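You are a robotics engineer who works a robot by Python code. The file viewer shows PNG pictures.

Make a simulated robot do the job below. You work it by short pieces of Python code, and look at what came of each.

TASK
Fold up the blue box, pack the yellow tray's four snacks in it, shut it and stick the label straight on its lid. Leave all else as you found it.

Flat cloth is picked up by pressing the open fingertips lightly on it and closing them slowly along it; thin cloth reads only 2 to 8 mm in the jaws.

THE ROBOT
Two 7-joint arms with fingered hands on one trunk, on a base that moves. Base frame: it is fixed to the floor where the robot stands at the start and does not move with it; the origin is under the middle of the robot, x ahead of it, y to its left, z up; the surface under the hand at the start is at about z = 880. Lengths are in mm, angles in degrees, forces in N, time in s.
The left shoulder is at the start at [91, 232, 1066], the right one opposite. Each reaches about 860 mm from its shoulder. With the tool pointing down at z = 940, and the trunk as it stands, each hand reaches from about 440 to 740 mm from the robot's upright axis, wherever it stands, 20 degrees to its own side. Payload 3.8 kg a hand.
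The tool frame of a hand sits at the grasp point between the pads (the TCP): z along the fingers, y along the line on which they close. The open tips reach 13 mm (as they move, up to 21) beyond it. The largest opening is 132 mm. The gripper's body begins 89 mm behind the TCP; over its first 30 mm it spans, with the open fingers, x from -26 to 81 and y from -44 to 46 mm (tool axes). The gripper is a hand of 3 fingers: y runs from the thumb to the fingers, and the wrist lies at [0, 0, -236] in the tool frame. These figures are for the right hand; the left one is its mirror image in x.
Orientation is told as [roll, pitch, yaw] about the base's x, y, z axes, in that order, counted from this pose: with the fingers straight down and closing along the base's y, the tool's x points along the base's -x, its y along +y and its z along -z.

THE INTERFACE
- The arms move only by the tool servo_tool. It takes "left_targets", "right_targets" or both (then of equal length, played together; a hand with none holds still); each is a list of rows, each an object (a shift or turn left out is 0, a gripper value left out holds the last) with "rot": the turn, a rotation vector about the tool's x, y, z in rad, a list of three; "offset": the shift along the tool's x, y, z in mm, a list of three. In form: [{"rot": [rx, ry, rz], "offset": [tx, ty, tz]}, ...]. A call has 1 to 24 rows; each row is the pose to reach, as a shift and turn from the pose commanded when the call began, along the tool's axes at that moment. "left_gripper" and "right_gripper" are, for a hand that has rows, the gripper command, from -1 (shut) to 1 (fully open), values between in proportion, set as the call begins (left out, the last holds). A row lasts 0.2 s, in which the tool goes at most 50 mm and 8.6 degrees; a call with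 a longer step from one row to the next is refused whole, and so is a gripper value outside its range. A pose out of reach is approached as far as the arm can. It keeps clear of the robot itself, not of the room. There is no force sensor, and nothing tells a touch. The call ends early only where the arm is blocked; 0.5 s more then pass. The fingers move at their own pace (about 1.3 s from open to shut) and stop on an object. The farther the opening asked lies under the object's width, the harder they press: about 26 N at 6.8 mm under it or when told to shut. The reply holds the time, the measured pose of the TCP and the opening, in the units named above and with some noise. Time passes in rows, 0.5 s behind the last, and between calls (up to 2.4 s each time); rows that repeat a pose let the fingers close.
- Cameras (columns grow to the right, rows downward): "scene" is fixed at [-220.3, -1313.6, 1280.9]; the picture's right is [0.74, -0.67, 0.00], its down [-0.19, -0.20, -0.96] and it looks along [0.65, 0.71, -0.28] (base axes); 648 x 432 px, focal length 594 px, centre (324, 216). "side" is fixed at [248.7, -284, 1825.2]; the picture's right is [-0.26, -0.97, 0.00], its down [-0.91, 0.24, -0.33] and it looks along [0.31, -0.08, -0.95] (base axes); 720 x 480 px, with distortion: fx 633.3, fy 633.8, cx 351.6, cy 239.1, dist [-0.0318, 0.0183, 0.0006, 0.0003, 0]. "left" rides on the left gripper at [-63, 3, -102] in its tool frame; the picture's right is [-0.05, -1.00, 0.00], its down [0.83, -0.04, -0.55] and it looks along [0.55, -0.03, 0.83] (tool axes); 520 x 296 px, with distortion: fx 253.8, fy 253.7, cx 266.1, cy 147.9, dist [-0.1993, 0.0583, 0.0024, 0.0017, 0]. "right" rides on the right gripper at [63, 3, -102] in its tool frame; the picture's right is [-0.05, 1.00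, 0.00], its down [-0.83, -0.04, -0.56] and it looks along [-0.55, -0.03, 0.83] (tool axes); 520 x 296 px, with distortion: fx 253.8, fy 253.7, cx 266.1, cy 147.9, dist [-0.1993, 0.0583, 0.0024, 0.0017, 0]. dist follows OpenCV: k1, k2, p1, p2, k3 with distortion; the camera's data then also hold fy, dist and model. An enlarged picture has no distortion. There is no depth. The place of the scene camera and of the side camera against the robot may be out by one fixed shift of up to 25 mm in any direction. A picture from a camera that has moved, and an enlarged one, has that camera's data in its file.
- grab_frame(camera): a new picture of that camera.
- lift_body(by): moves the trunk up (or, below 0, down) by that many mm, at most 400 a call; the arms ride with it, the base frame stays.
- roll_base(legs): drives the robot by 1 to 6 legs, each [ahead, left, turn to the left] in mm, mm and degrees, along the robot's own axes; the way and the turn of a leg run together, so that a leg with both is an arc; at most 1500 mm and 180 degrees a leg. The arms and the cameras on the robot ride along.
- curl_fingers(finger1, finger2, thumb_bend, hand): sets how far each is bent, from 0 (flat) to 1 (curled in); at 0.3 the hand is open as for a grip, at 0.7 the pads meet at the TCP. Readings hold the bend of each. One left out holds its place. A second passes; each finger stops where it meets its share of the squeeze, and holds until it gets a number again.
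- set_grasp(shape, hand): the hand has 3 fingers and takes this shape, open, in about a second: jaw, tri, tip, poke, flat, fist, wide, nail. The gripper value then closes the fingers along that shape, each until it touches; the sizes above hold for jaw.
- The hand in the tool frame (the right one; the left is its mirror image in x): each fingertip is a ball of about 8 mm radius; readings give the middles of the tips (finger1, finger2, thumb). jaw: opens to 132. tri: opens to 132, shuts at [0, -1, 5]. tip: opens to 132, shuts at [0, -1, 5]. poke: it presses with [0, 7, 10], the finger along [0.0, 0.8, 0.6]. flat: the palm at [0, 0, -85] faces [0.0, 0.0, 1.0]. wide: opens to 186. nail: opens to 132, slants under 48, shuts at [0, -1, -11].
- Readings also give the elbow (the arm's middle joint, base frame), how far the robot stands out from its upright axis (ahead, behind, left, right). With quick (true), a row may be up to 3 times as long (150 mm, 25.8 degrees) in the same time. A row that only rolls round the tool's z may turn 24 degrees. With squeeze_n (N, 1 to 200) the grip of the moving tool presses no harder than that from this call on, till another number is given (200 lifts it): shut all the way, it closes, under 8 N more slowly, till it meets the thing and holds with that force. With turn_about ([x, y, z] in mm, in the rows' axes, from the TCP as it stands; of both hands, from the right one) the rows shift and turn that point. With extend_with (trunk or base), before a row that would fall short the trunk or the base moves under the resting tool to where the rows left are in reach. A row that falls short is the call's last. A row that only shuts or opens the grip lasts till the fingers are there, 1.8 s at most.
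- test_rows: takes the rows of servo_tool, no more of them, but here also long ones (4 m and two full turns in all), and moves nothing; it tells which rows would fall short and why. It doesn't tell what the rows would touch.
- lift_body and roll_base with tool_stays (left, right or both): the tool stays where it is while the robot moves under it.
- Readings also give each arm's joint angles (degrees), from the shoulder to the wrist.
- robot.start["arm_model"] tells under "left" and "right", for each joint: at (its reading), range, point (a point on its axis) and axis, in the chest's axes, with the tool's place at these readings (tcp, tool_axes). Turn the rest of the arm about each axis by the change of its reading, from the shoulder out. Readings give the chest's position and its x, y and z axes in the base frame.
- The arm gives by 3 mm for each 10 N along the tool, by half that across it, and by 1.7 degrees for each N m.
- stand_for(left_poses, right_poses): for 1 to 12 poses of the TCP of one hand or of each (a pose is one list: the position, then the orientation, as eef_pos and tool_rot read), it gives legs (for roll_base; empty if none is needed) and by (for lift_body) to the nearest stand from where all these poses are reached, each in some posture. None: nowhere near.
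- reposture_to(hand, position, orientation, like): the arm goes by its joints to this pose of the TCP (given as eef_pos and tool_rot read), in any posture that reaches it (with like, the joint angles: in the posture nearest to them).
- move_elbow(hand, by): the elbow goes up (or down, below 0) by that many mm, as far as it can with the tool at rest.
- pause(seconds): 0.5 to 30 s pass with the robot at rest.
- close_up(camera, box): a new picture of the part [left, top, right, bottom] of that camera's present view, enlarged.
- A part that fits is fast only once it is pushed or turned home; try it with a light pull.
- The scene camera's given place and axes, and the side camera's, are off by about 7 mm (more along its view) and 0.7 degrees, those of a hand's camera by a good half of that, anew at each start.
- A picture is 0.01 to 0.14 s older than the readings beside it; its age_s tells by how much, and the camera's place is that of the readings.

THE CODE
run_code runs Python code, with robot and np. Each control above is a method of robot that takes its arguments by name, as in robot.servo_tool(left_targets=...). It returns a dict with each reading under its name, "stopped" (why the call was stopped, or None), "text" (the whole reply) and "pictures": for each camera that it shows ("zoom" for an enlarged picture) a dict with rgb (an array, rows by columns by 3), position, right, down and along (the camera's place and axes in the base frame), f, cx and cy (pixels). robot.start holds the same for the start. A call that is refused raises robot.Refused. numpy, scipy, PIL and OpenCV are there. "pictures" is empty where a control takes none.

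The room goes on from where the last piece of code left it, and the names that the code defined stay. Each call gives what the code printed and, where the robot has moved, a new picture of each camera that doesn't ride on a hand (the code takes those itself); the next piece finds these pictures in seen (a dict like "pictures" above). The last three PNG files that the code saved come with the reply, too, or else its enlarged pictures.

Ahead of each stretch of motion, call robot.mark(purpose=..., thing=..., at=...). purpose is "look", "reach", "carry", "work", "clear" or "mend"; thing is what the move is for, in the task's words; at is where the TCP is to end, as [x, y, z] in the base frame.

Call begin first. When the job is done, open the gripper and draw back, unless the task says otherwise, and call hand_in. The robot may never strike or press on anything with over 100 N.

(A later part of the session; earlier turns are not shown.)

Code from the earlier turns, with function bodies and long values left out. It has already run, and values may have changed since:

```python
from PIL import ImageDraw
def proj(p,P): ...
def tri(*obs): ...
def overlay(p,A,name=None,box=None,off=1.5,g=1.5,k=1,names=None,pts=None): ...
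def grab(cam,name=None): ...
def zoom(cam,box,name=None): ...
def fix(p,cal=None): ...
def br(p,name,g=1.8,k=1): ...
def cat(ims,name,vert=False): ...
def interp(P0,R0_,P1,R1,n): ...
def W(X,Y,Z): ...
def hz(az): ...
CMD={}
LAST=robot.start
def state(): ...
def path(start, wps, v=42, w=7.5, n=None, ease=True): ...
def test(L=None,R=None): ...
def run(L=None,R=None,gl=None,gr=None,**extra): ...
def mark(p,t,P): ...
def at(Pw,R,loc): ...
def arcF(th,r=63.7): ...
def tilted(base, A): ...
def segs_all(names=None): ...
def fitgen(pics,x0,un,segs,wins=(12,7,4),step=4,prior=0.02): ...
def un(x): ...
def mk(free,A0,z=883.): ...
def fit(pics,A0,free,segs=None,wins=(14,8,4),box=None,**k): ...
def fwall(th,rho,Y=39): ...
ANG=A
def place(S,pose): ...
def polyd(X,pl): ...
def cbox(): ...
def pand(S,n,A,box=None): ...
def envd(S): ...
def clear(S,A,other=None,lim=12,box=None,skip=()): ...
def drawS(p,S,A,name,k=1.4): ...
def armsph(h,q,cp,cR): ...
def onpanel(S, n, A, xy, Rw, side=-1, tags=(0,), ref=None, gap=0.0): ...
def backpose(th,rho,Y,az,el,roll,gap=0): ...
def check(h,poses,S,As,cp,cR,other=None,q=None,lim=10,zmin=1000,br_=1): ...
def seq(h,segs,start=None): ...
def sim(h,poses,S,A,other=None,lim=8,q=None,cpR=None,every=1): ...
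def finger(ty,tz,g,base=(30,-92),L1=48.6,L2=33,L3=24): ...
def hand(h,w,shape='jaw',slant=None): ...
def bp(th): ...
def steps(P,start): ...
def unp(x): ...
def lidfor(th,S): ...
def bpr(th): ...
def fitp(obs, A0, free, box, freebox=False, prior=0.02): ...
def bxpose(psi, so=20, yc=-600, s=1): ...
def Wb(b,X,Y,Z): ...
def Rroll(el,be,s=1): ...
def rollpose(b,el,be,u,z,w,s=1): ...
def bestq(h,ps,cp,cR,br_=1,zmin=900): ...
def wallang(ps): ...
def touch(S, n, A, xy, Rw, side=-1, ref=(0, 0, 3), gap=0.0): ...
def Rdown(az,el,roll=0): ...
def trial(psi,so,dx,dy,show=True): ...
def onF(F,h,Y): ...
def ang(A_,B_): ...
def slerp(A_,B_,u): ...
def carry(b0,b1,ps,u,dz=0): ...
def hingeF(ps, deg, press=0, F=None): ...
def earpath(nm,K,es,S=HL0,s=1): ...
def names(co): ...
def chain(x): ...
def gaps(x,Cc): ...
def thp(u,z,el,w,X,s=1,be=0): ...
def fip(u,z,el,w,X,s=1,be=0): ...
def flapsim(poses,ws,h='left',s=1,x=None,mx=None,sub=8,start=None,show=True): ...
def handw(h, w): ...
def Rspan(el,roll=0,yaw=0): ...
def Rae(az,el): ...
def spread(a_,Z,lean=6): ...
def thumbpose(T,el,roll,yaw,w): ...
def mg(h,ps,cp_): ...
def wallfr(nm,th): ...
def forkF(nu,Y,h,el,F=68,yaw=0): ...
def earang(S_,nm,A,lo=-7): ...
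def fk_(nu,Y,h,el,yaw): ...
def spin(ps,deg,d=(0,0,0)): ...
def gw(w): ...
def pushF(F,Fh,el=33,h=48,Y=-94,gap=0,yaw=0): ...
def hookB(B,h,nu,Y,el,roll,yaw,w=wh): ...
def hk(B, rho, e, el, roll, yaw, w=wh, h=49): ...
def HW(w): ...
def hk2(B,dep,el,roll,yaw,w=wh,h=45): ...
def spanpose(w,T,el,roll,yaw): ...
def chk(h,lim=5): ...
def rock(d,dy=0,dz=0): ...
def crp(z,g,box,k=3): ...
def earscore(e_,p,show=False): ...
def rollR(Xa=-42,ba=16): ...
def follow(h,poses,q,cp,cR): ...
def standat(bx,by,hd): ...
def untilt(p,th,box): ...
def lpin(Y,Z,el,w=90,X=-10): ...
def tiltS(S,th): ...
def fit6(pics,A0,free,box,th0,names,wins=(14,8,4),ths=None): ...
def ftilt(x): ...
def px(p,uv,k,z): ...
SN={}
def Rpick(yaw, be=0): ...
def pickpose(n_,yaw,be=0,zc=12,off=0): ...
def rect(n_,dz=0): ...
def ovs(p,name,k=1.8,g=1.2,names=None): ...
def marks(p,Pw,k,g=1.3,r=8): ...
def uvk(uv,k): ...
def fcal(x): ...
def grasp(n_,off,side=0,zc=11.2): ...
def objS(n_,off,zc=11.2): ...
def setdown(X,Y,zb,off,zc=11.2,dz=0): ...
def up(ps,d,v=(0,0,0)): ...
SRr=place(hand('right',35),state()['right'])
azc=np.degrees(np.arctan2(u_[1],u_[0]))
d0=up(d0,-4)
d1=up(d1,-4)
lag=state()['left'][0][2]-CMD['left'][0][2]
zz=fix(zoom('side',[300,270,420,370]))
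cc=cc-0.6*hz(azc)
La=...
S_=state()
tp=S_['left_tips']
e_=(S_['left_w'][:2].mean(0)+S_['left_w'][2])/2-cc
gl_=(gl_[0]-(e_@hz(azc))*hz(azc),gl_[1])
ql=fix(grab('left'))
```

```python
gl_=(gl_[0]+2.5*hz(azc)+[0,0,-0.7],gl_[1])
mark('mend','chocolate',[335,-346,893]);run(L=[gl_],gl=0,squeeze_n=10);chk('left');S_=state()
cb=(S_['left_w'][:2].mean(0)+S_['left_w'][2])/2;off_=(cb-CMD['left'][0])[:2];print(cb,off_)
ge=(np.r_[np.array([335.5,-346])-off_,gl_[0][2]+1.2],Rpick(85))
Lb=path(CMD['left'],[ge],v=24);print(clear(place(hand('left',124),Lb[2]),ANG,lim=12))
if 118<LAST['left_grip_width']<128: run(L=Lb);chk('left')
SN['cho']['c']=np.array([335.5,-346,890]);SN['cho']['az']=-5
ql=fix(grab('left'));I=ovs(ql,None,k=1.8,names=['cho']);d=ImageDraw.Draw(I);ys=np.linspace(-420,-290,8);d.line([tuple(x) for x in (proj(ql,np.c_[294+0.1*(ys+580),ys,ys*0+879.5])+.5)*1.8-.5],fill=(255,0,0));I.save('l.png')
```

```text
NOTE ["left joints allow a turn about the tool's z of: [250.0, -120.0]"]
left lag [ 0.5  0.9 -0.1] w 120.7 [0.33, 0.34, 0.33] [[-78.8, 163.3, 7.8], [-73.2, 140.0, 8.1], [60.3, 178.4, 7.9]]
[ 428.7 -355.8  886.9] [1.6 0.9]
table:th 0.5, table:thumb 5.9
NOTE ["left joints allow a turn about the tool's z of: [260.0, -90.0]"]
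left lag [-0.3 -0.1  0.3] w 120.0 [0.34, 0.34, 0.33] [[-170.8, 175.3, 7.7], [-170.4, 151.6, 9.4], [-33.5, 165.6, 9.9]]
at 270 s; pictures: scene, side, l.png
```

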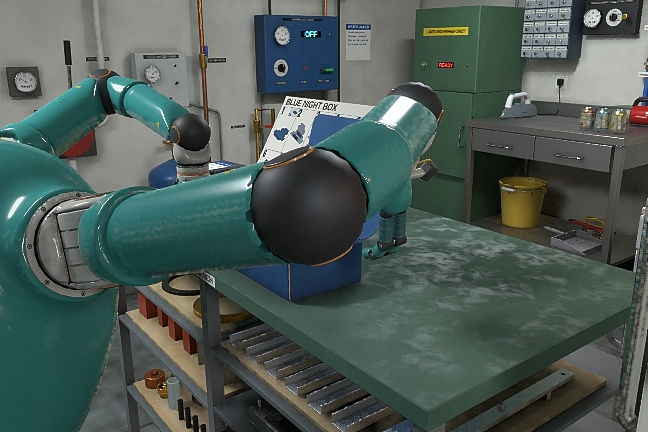

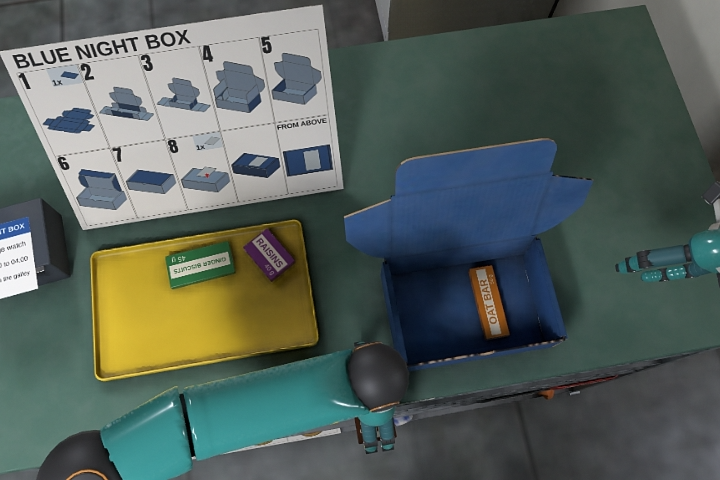

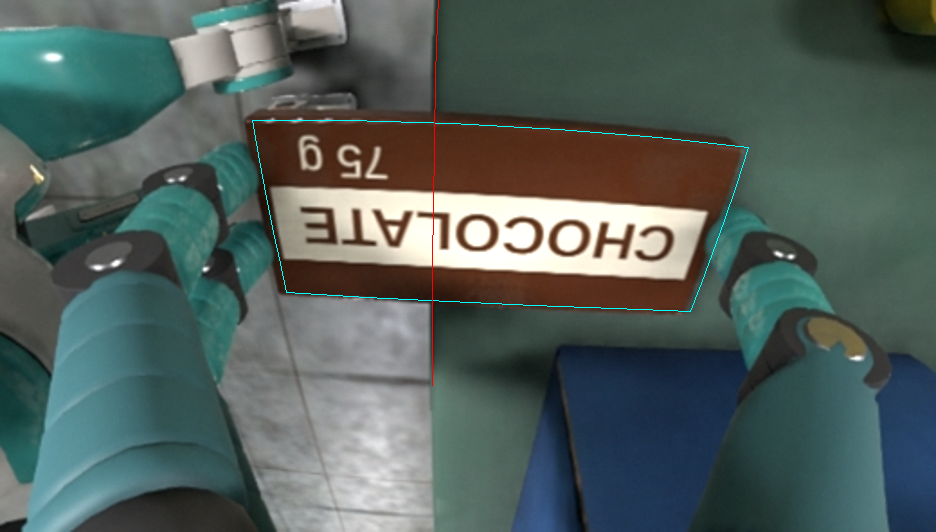

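```python
SN['cho']['c']=np.array([334.6,-345.8,889.5]);OFF=-39
g=at([*(SN['cho']['c'][:2]+OFF*hz(-5)[:2]),884.3],Rpick(-5),(0,0,5))
u1=up(CMD['left'],26)
L1=[CMD['left']]+path(CMD['left'],[u1],n=2,ease=False)+[(u1[0]+[-16,6,6],Rpick(77))]
L2=path(L1[-1],[(np.array([296,-332,928.]),Rpick(52)),(up(g,30)[0],Rpick(-5))],v=30,w=8.3,ease=False)
q=sim('left',L1,hand('left',132),ANG,lim=10,every=9)
q=sim('left',L2+[g],[hand('left',max(63,132-21*i)) for i in range(len(L2)+1)],ANG,lim=12,every=9,q=q);r=test(L=L1+L2+[g])
mark('mend','chocolate',g[0]);run(L=L1,gl=132);run(L=L2,gl=64);chk('left')
ql=fix(grab('left'));I=ovs(ql,None,k=1.8,names=['cho']);d=ImageDraw.Draw(I);d.line([tuple(x) for x in (proj(ql,np.c_[294+0.1*(ys+580),ys,ys*0+879.5])+.5)*1.8-.5],fill=(255,0,0));I.save('l.png');print(state()['left_w'])
```

```text
l 0 [-103.  164.   14.] [131  63 -87 126 -74  80  85]  table:th 1.0, table:thumb 6.3
l 3 [-120.  169.   46.] [130  65 -79 128 -71  85  78]  
l 0 [-127.  171.   47.] [129  65 -77 130 -70  86  71]  
l 9 [-142.  165.   40.] [127  64 -75 132 -71  86   2]  
l 10 [-142.  165.   10.] [125  63 -78 134 -76  84   3]  table:f1 3.9, table:fing 6.7
15 rows: every row is in reach
left fingertips at the last pose, as now bent (base frame): [[314.0, -277.0, 883.0], [290.0, -275.0, 884.0], [290.0, -412.0, 885.0]]
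NOTE ["left joints allow a turn about the tool's z of: [250.0, -110.0]"]
NOTE ["left joints allow a turn about the tool's z of: [180.0, -180.0]"]
left lag [0.1 0.  2. ] w 63.5 [0.51, 0.51, 0.51] [[-130.0, 204.3, 36.2], [-153.7, 204.9, 37.3], [-141.4, 123.7, 38.2]]
[[ 311.2 -304.3  915.2]
 [ 287.7 -301.4  916.3]
 [ 291.7 -383.4  917.2]]
at 275 s; pictures: scene, side, l.png
```

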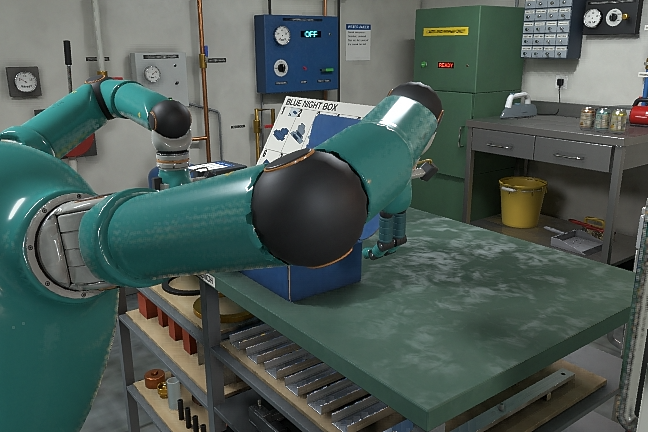

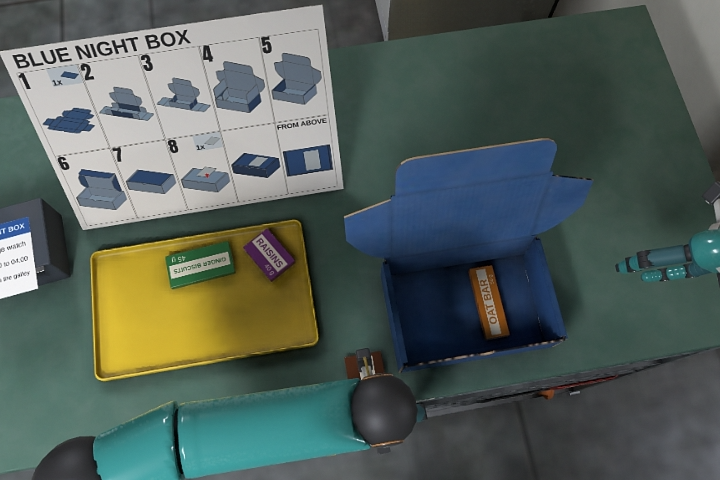

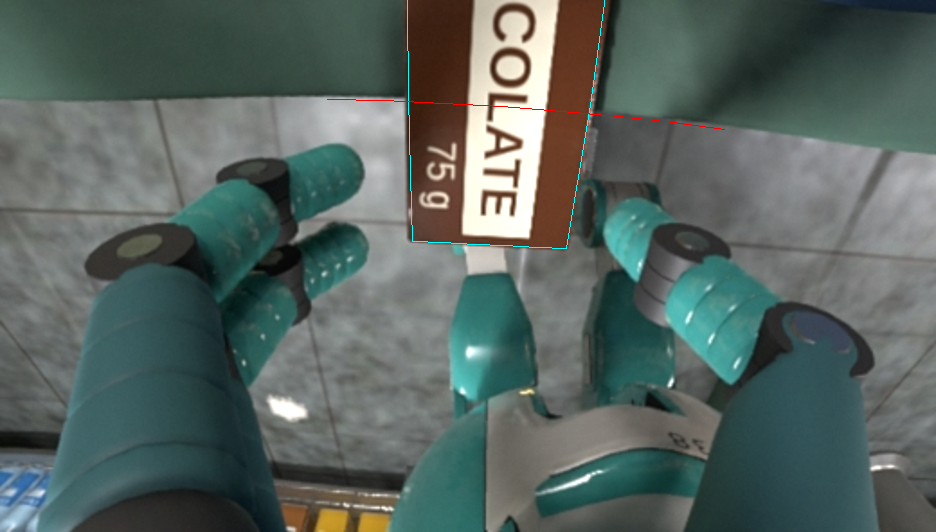

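```python
g=up(g,-1.2,hz(-5)*1.0)
mark('mend','chocolate',g[0]);run(L=path(CMD['left'],[g],n=2,ease=False));chk('left')
run(L=[g],gl=0,squeeze_n=22);chk('left');w1_=LAST['left_grip_width'];zt_=state()['left_w'][:,2].mean();print(zt_)
pl=setdown(3,34,3,-38,10.3,0)
Lb=path(CMD['left'],[up(g,60),(W(-110,140,112),g[1]),(W(-42,40,112),pl[1]),(W(-35,34,85),pl[1]),up(pl,30),pl],v=40,w=8)
q=sim('left',Lb,np.vstack([hand('left',60),objS('cho',-38,5)]),ANG,other=SRr,lim=12,every=20)
mark('carry','chocolate',pl[0])
if 47<w1_<56: run(L=Lb[:2]);chk('left')
ql=fix(grab('left'));br(ql,'l.png',1.3,1.6)
```

```text
NOTE ["left joints allow a turn about the tool's z of: [170.0, -170.0]"]
left lag [-0.1 -0.3  0.5] w 63.6 [0.51, 0.51, 0.51] [[-129.3, 204.0, 3.5], [-153.0, 204.5, 4.6], [-140.4, 123.4, 5.5]]
NOTE ["left joints allow a turn about the tool's z of: [170.0, -170.0]"]
left lag [-0.  -0.4  0.3] w 50.3 [0.55, 0.55, 0.54] [[-128.9, 197.0, 4.2], [-152.6, 197.5, 3.4], [-140.5, 130.5, 6.3]]
883.6366810831024
l 0 [-141.  165.   28.] [129  64 -79 133 -73  83   2]  
l 7 [-35.  34.  74.] [137  38 -81  95 -69  88 -10]  B:body 11.6
l 8 [-35.  34.  37.] [133  37 -83  97 -72  85  -8]  B:body 9.1, iL:fing 12.0
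l 9 [-35.  34.  18.] [132  37 -84  98 -74  84  -8]  floor:f1 -0.0, floor:body 5.3, B:body 7.9, sL:fing 10.5, iL:fing 8.7, table:f1 3.0, table:body 8.3
NOTE ["left joints allow a turn about the tool's z of: [180.0, -180.0]"]
left lag [-0.5 -1.5 -1. ] w 50.3 [0.55, 0.55, 0.54] [[-129.3, 195.8, 58.6], [-153.0, 196.4, 57.8], [-140.9, 129.3, 60.7]]
at 278 s; pictures: scene, side, l.png
```

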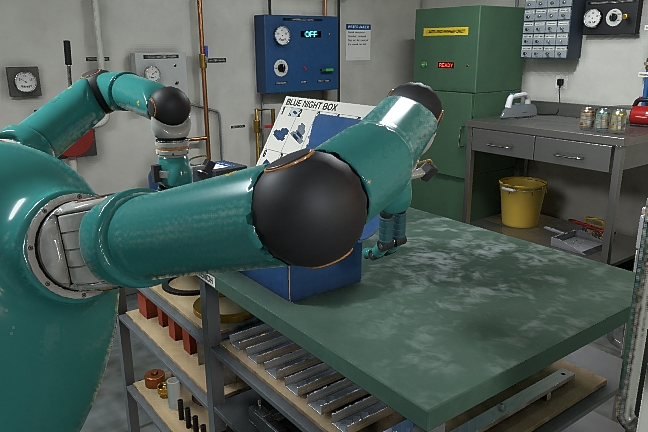

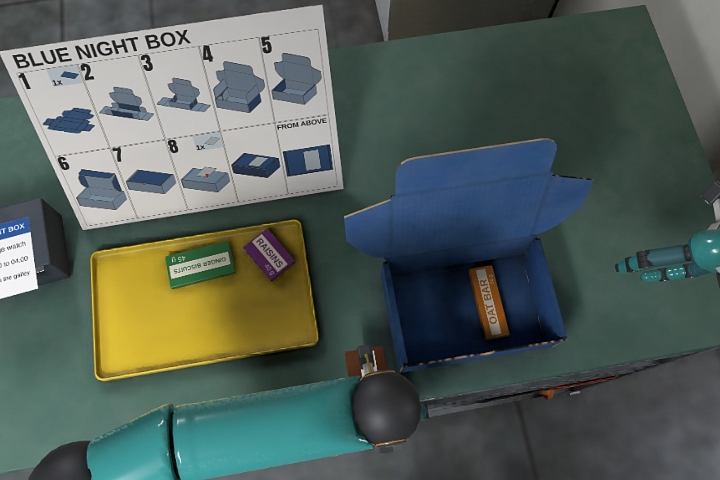

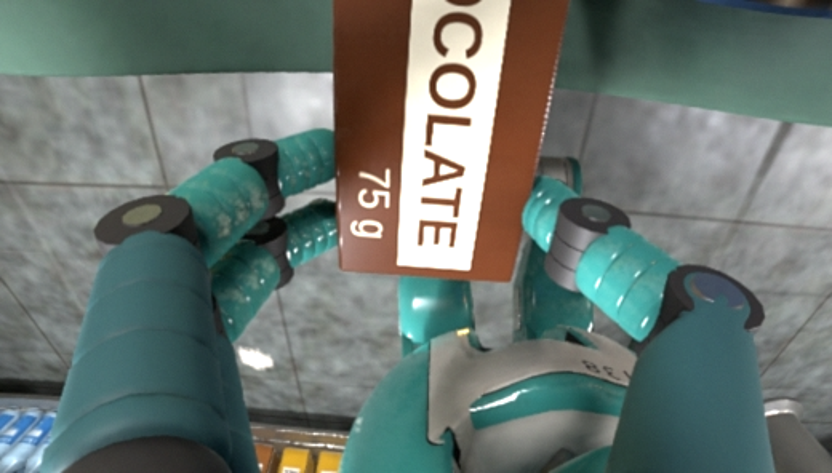

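```python
pl=setdown(3,34,3,-38,9.6,0)
Lb2=path(CMD['left'],[(W(-125,158,100),g[1]),(W(-90,115,114),g[1]),(W(-42,42,112),pl[1]),(W(-35,34,88),pl[1]),up(pl,26),pl],v=38,w=8)
q=sim('left',Lb2,np.vstack([hand('left',52),objS('cho',-38,5)]),ANG,other=SRr,lim=10,every=20)
mark('carry','chocolate',pl[0]);run(L=Lb2);chk('left')
ql=fix(grab('left'));overlay(ql,ANG,'l.png',off=0,k=1.8,g=1.6)
# biscuits: height from the earlier left picture and the side camera
zt2=fix(zoom('side',[150,220,310,300]));br(zt2,'t1.png',1.2,2.0)
```

```text
l 0 [-134.  162.   81.] [134  64 -76 128 -65  88  -1]  
l 7 [-35.  34.  35.] [133  37 -83  97 -73  85  -8]  B:body 9.0
l 8 [-35.  34.  18.] [132  37 -84  98 -74  84  -8]  floor:f1 -0.9, floor:body 4.6, B:body 7.8, table:f1 2.1, table:body 7.6
NOTE ["left joints allow a turn about the tool's z of: [160.0, -210.0]"]
left lag [ 2.3  0.1 -0.2] w 50.6 [0.56, 0.55, 0.54] [[-20.9, 66.8, 12.2], [-44.6, 67.5, 11.4], [-33.0, 0.4, 14.3]]
at 280 s; pictures: scene, side, l.png, t1.png
```

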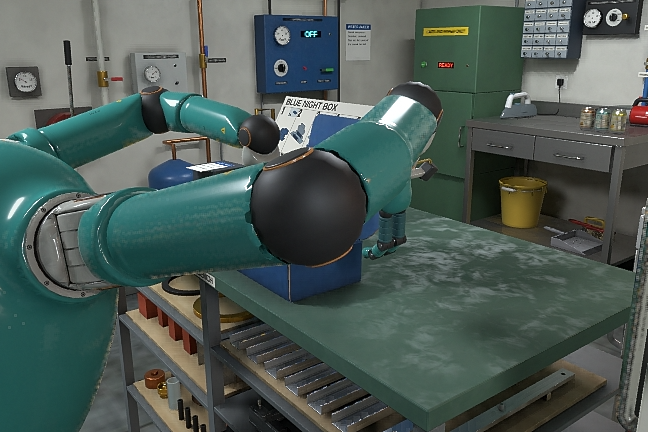

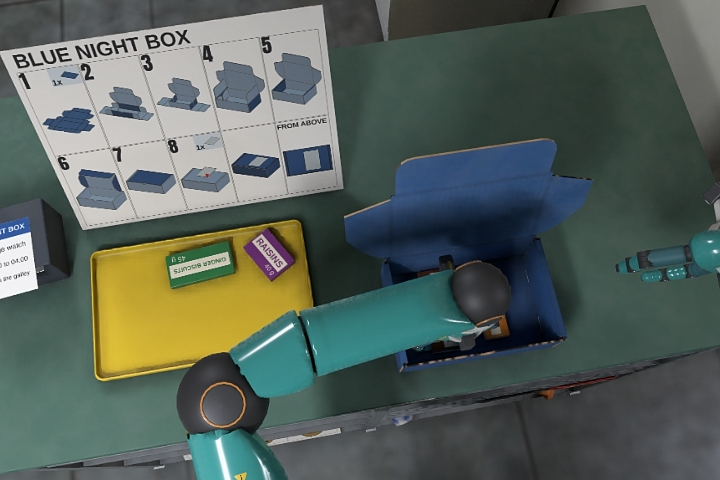

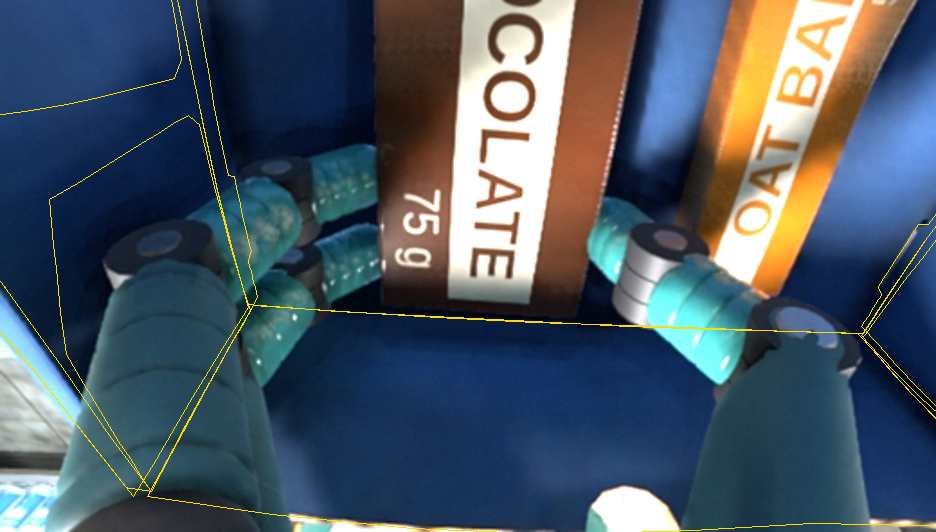

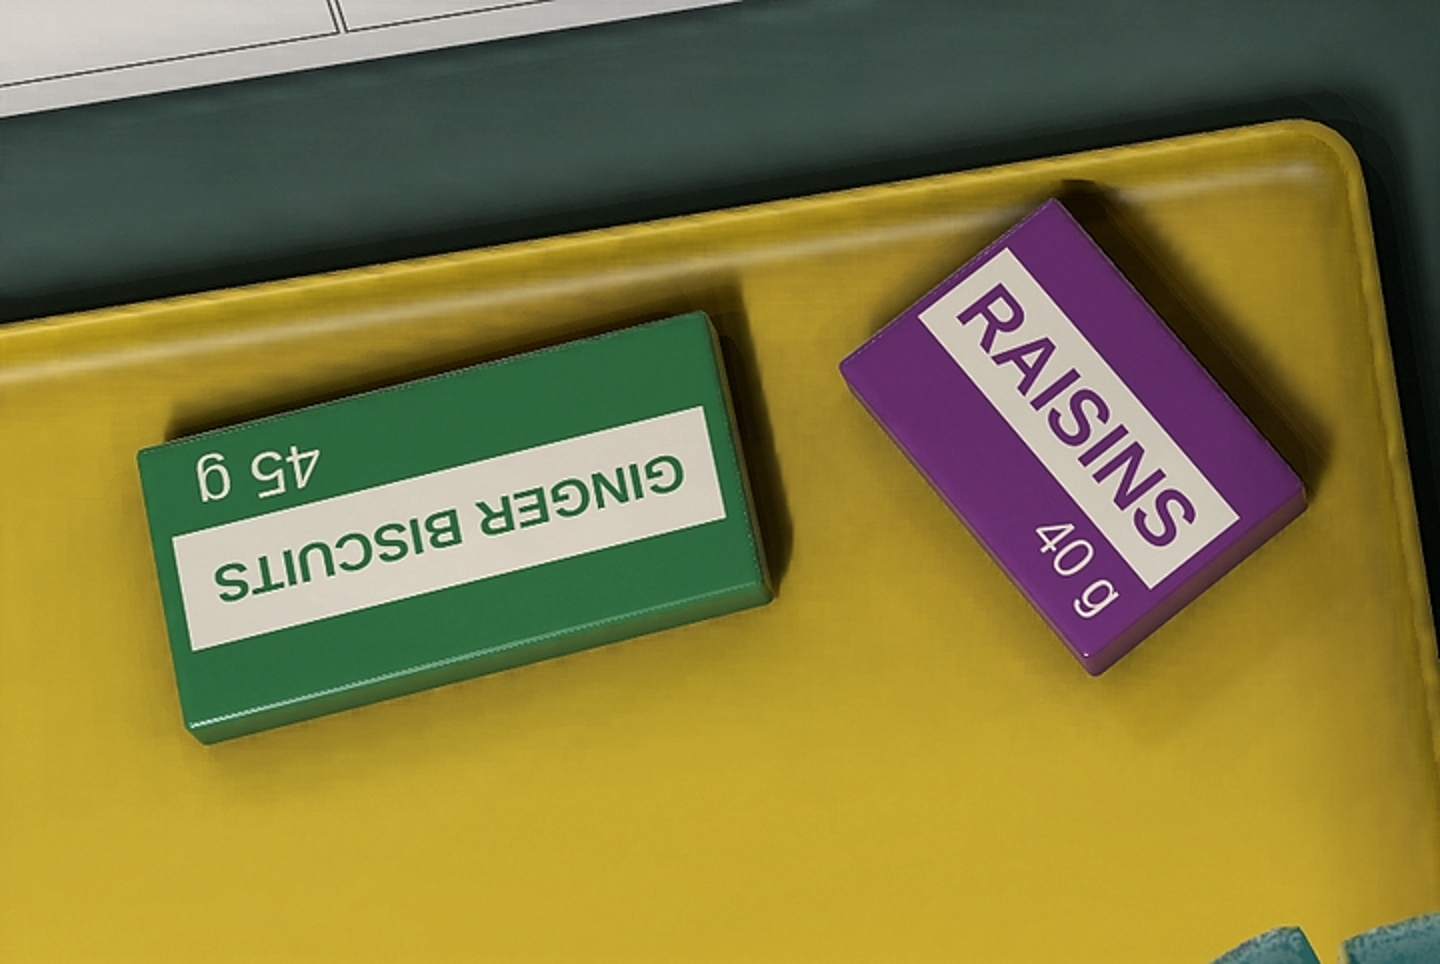

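```python
sb=SN['bis'];Rg=Rpick(sb['az']);ex=hz(sb['az']-90)
def thb(dx,z): return at([*(sb['c'][:2]+dx*ex[:2]),z],Rg,(0,-40.3,4.5))
t0=thb(25.2+7.2,900.0)
Lc=[CMD['left']]+path(CMD['left'],[up(pl,26),(W(-34,30,106),pl[1]),(W(-30,130,114),interp(*pl,*t0,3)[0][1]),(W(20,280,100),interp(*pl,*t0,5)[3][1]),up(t0,50,(-12,0,0)),up(t0,14)],v=44,w=8)
q=sim('left',Lc,hand('left',62),ANG,other=SRr,lim=10,every=6);r=test(L=Lc)
mark('reach','ginger biscuits',t0[0]);run(L=Lc,gl=62);chk('left');print(state()['left_w'])
ql=fix(grab('left'));ovs(ql,'l.png',names=['bis','rai'])
zs=fix(zoom('side',[370,230,590,390]));overlay(zs,ANG,'zs.png',off=0,g=1.5,k=1.4)
```

```text
l 0 [-35.  34.  18.] [131  37 -84  97 -75  84  -8]  floor:f1 -0.7, floor:fing 6.8, iL:fing 8.4, table:f1 2.3, table:fing 9.8
l 6 [-31. 115. 113.] [138  52 -81 100 -65  92  10]  
l 12 [ 18. 273. 101.] [133  70 -84  97 -69  94  35]  
l 17 [127. 387.  39.] [124  64 -89  64 -75  91  27]  tray:f1 -1.8, tray:fing 5.7
18 rows: every row is in reach
left fingertips at the last pose, as now bent (base frame): [[553.0, -136.0, 914.0], [552.0, -160.0, 914.0], [619.0, -148.0, 916.0]]
NOTE ["left joints allow a turn about the tool's z of: [200.0, -150.0]"]
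left lag [-1.2  1.8  0.7] w 61.7 [0.51, 0.51, 0.51] [[85.0, 396.7, 35.5], [87.4, 373.0, 35.0], [165.2, 392.8, 36.2]]
[[ 544.7 -134.8  914.5]
 [ 544.7 -158.6  914. ]
 [ 624.1 -146.8  915.2]]
at 285 s; pictures: scene, side, l.png, zs.png
```

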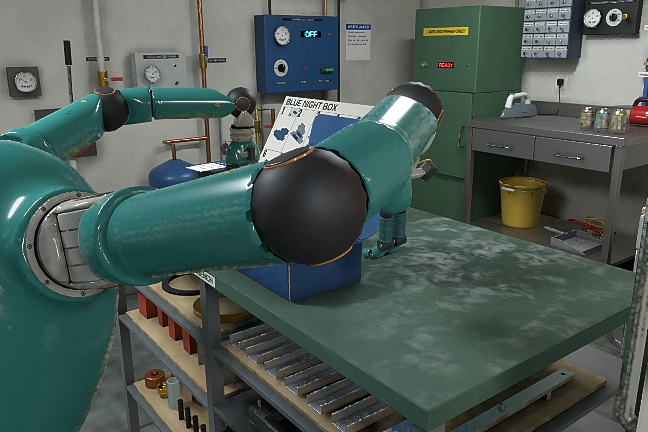

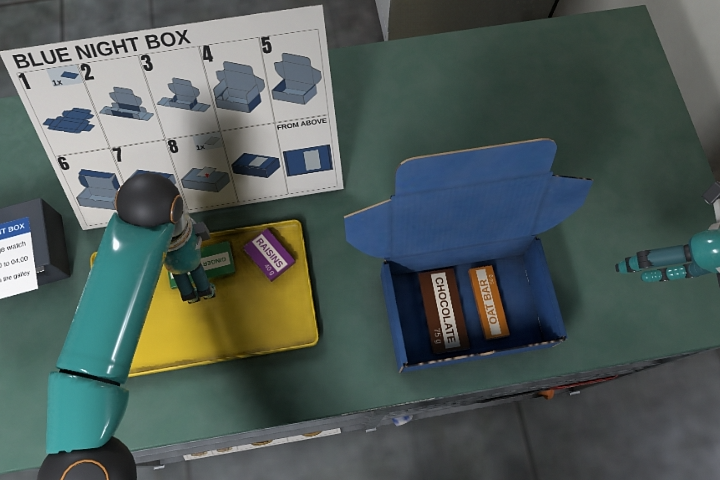

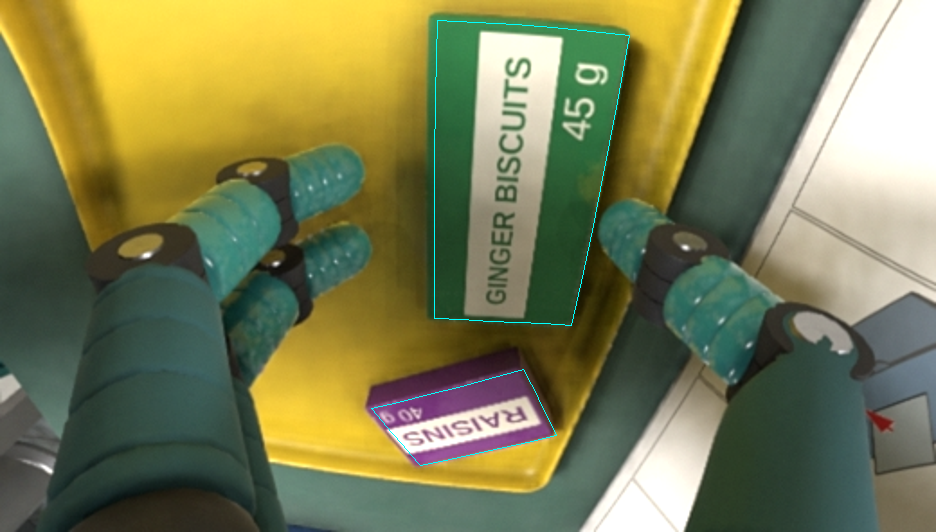

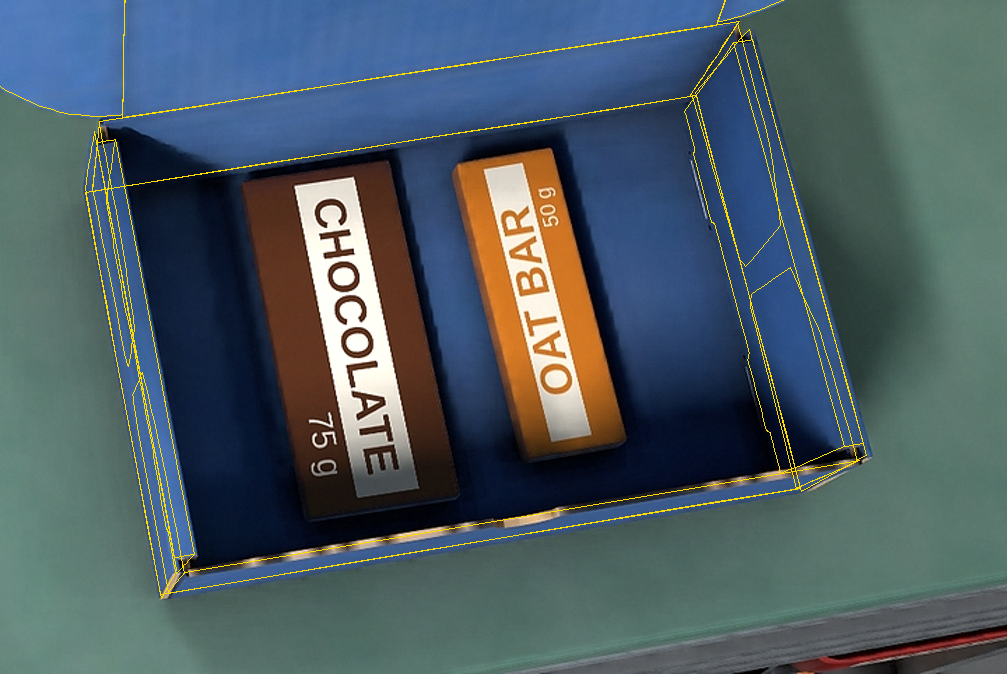

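```python
cor=np.array([1.2,-1.0,-0.9])
a0=up(t0,0,cor);a1=up(thb(25.2+7.2-12,899.0),0,cor);a2=up(thb(25.2+7.2-6,898.0),0,cor);g=up(thb(25.2+7.2-6.5,889.8),0,cor)
mark('reach','ginger biscuits',g[0]);run(L=[interp(*CMD['left'],*a0,3)[1],a0,interp(*a0,*a1,2)[0],a1,a2,g]);ok=chk('left',5);print(state()['left_w'])
ql=fix(grab('left'));im=ovs(ql,None,k=1.6,names=['bis'])
if ok: run(L=[g],gl=0,squeeze_n=14);chk('left');print(state()['left_w'])
ql=fix(grab('left'));cat([im,ovs(ql,None,k=1.6,names=['bis'])],'l.png',vert=True)
```

```text
NOTE ["left joints allow a turn about the tool's z of: [200.0, -160.0]"]
left lag [-0.4  0.2  4.1] w 62.0 [0.51, 0.51, 0.52] [[80.8, 393.7, 13.8], [83.2, 370.0, 13.2], [161.0, 389.9, 13.2]]
[[ 540.2 -137.4  892.8]
 [ 540.2 -161.2  892.2]
 [ 619.6 -149.3  892.2]]
NOTE ["left joints allow a turn about the tool's z of: [200.0, -160.0]"]
left lag [-0.6 -0.1  4. ] w 50.6 [0.54, 0.54, 0.56] [[85.4, 394.7, 13.2], [88.2, 370.1, 13.4], [153.8, 389.1, 14.9]]
[[ 544.9 -136.8  892.2]
 [ 545.1 -161.6  892.4]
 [ 612.3 -149.4  893.9]]
at 287 s; pictures: scene, side, l.png
```

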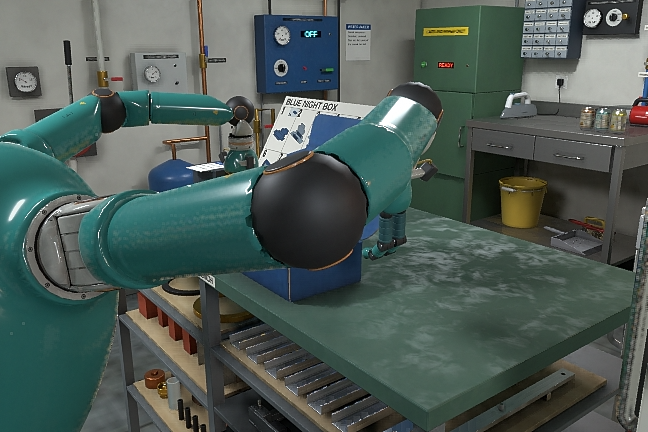

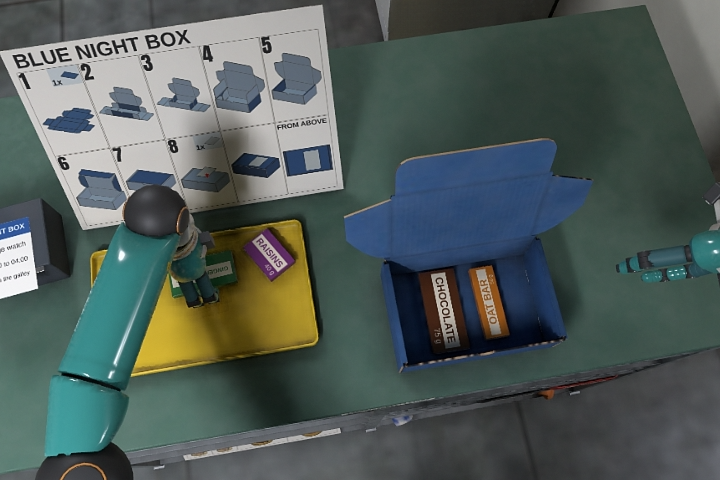

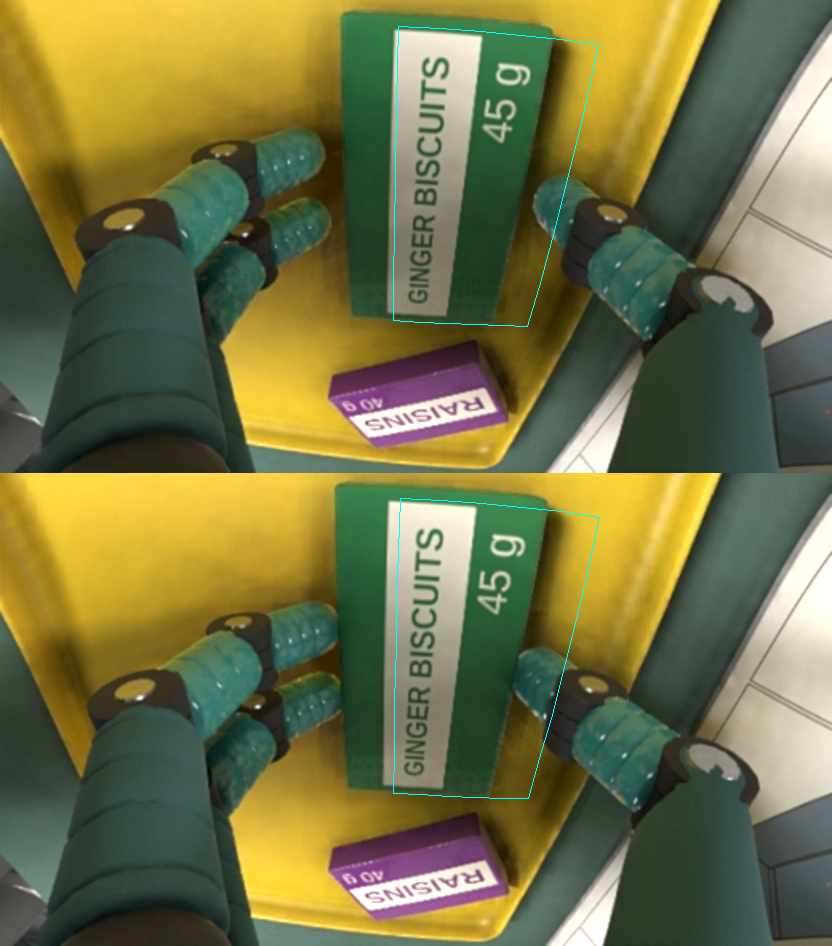

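```python
zl=fix(zoom('left',[130,0,460,210]));br(zl,'t1.png',1.3,2.6);print(zl['rgb'].shape)
zt2=fix(zoom('side',[150,220,310,320]));br(zt2,'t2.png',1.3,1.6)
```

```text
(295, 520, 3)
at 287 s; pictures: t1.png, t2.png
```

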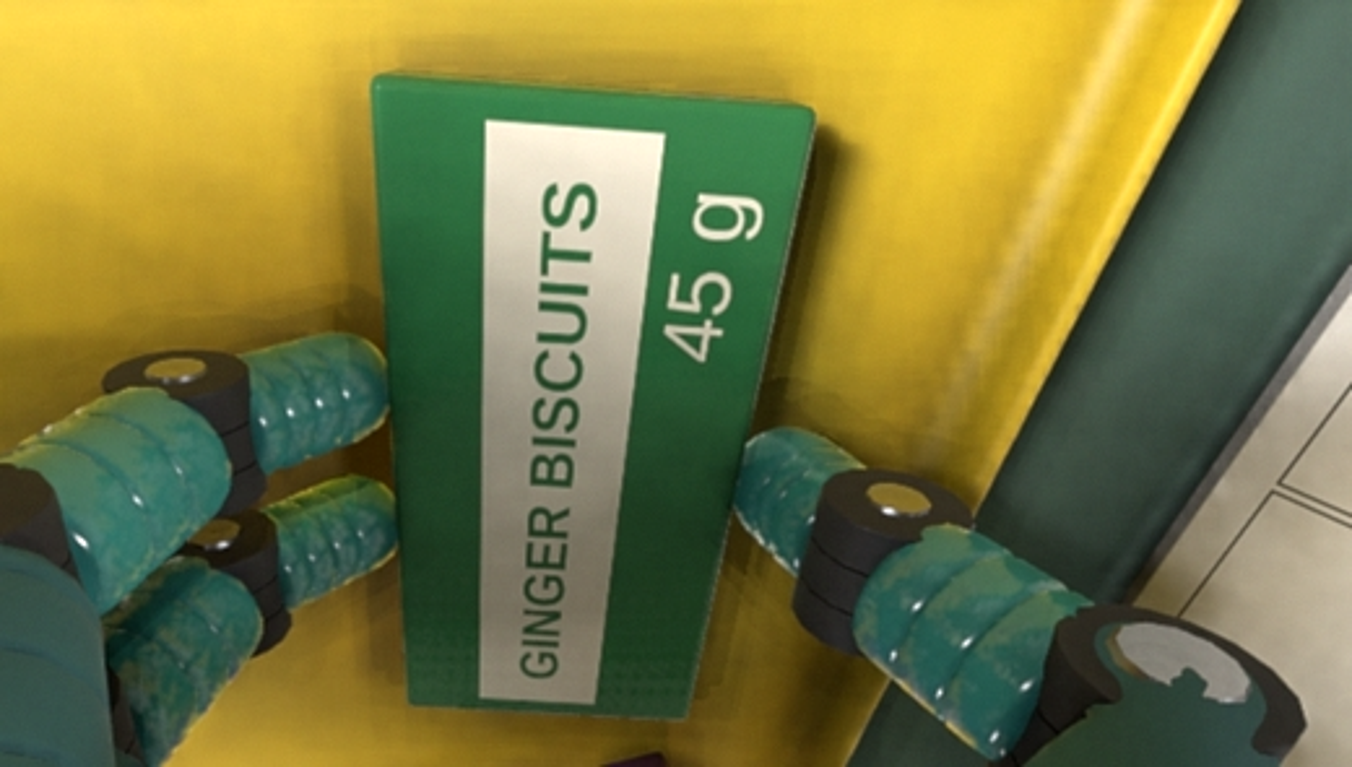

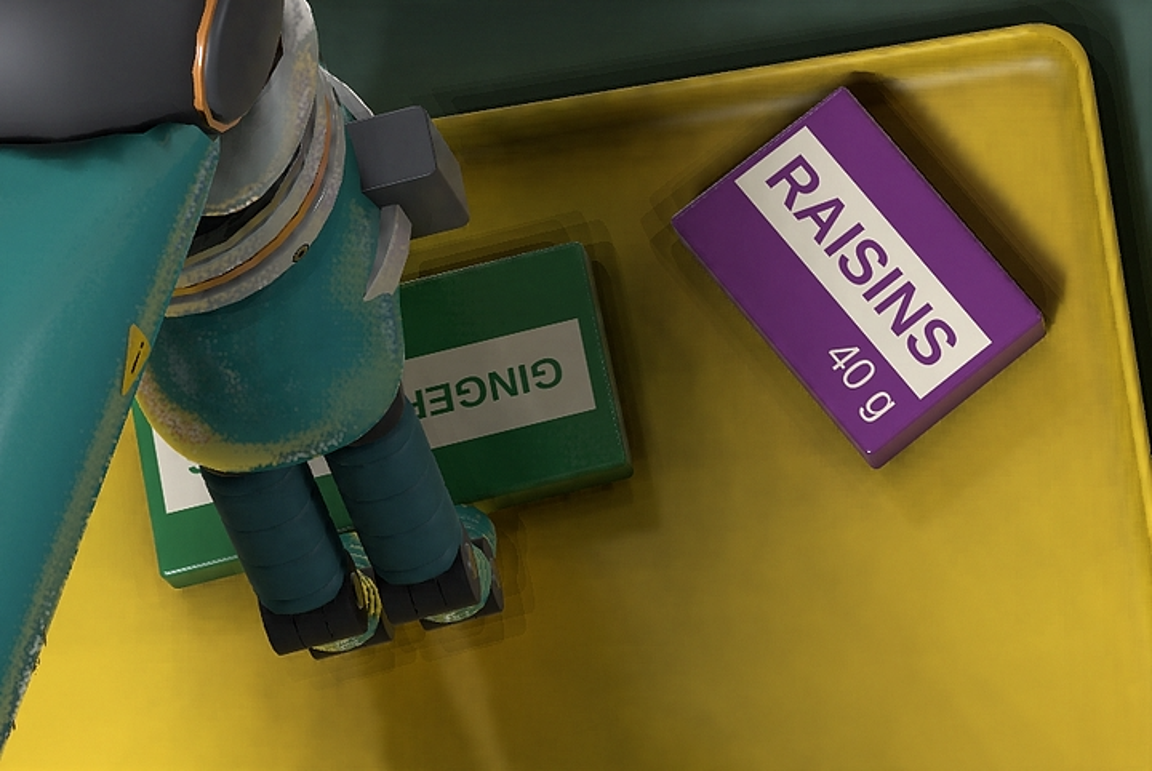

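```python
for a,b in(((480,697),(595,409)),((596,704),(579,319)),((486,120),(166,513))):
    print(tri((zl,*uvk(a,2.6)),(zt2,*uvk(b,1.6))))
for z in(894,896,898,900):
    Pn=np.array([px(zl,c,2.6,z) for c in((486,120),(665,133),(596,704),(480,697))]);print(z,np.linalg.norm(Pn[0]-Pn[3]).round(1),Pn.mean(0).round(1),np.degrees(np.arctan2(*(Pn[0]-Pn[3])[1::-1])).round(1),'side',np.linalg.norm(px(zt2,(595,409),1.6,z)-px(zt2,(166,513),1.6,z)).round(1))
```

```text
(array([ 564.4, -193.6,  895. ]), [0.43040055493409585, 0.43040055493404317])
(array([ 585.6, -194.4,  894.3]), [0.006716974829914099, 0.006716974829812225])
(array([ 565.9, -100.3,  893.2]), [1.1775372041925527, 1.1775372041925625])
894 95.0 [ 575.3 -146.9  894. ] 89.2 side 92.2
896 93.2 [ 575.3 -145.8  896. ] 89.2 side 92.0
898 91.4 [ 575.3 -144.8  898. ] 89.2 side 91.8
900 89.6 [ 575.3 -143.7  900. ] 89.2 side 91.6
at 287 s; pictures: none, as the robot has not moved
```

```python
pl=setdown(2.7,35,13.5,-2.7,8.7,-0.3);SN['bis']['h']=12.5
m1=(np.array([505,-232,935.]),interp(*g,*pl,10)[3][1])
L1=path(CMD['left'],[up(g,24,(-4,0,0)),m1],v=36,w=8.3,ease=False)
L2=path(m1,[(W(-2,190,106),interp(*g,*pl,10)[6][1]),(W(-8,60,110),pl[1]),(W(-3,35,88),pl[1]),up(pl,20),pl],v=42,w=8.3)
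q=sim('left',L1[1:]+L2,np.vstack([hand('left',58),objS('bis',-2.7,8.7)]),ANG,other=SRr,lim=10,every=20);r=test(L=L1+L2)
mark('carry','ginger biscuits',pl[0]);run(L=L1);chk('left');ql=fix(grab('left'));im=br(ql,None,1.3,1.6)
zl2=fix(zoom('left',[130,0,460,210]));br(zl2,'t1.png',1.3,2.6)
```

```text
l 0 [103. 364.  43.] [127  67 -91  74 -73  89  24]  tray:f1 1.2, tray:body 2.8
l 1 [ 91. 347.  46.] [127  68 -89  79 -74  90  21]  tray:f1 4.5, tray:body 6.2
l 2 [ 79. 330.  49.] [127  68 -87  83 -74  90  18]  tray:f1 7.9, tray:body 9.6
l 15 [ 0. 35. 27.] [133  36 -85  89 -73  85 -15]  floor:f1 8.5, lid:cam 8.3, sL:fing 9.6, iL:fing 8.3
17 rows: every row is in reach
left fingertips at the last pose, as now bent (base frame): [[439.0, -453.0, 901.0], [415.0, -451.0, 901.0], [420.0, -519.0, 902.0]]
NOTE ["left joints allow a turn about the tool's z of: [180.0, -180.0]"]
left lag [0.  0.6 0.9] w 47.1 [0.55, 0.55, 0.56] [[33.2, 324.4, 51.8], [21.2, 305.1, 51.8], [81.3, 279.7, 53.8]]
at 289 s; pictures: scene, side, t1.png
```

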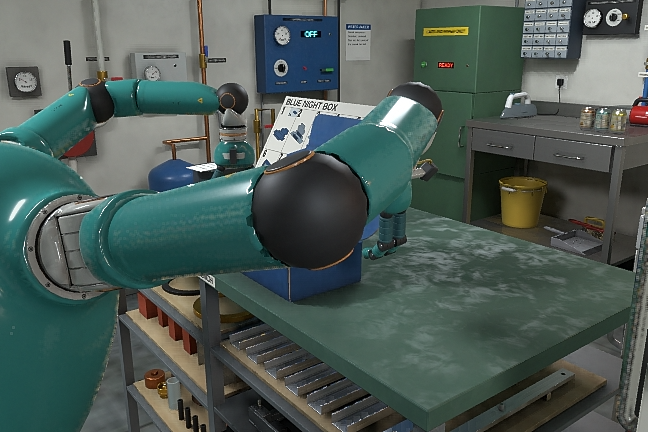

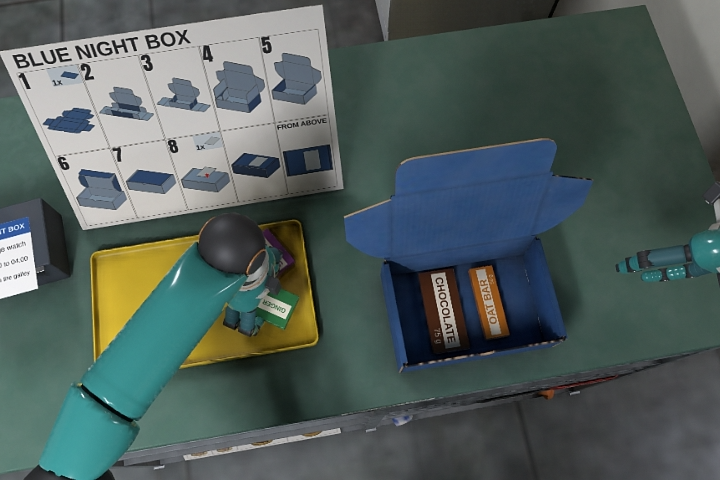

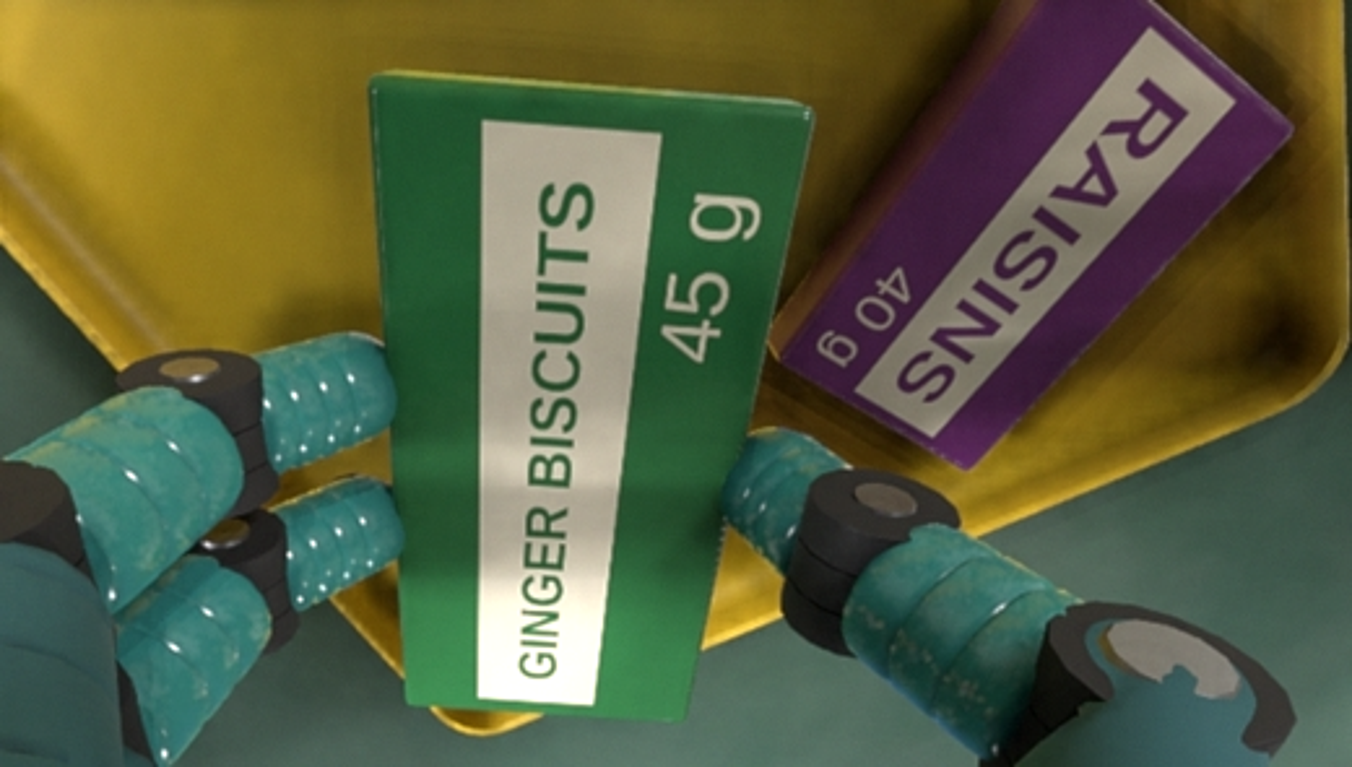

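```python
zl3=fix(zoom('left',[130,0,460,210]))
def whitebox(z):
    I=np.asarray(z['rgb']).astype(float);m=(I.min(2)>105)&(I[...,2]>0.72*I[...,0]);m[:, :175]=False;m[:,265:]=False;m[275:]=False;m[:38]=False
    yy,xx=np.nonzero(m);return np.percentile(xx,[1,99]).round(1),np.percentile(yy,[0.5,99.5]).round(1)
print(whitebox(zl),whitebox(zl2),whitebox(zl3))
a_,b_=whitebox(zl2),whitebox(zl3)
if np.abs(a_[0]-b_[0]).max()<2.1:
    mark('carry','ginger biscuits',pl[0]);run(L=L2);chk('left')
ql=fix(grab('left'));overlay(ql,ANG,'l.png',off=0,k=1.8,g=1.6)
```

```text
(array([186., 258.]), array([ 48., 152.])) (array([185., 250.]), array([ 49., 269.])) (array([185., 250.]), array([ 49., 269.]))
NOTE ["left joints allow a turn about the tool's z of: [160.0, -220.0]"]
left lag [1.6 1.7 0. ] w 47.1 [0.55, 0.55, 0.56] [[12.9, 70.5, 21.8], [-9.9, 70.2, 21.8], [1.2, 5.9, 23.8]]
at 291 s; pictures: scene, side, l.png
```

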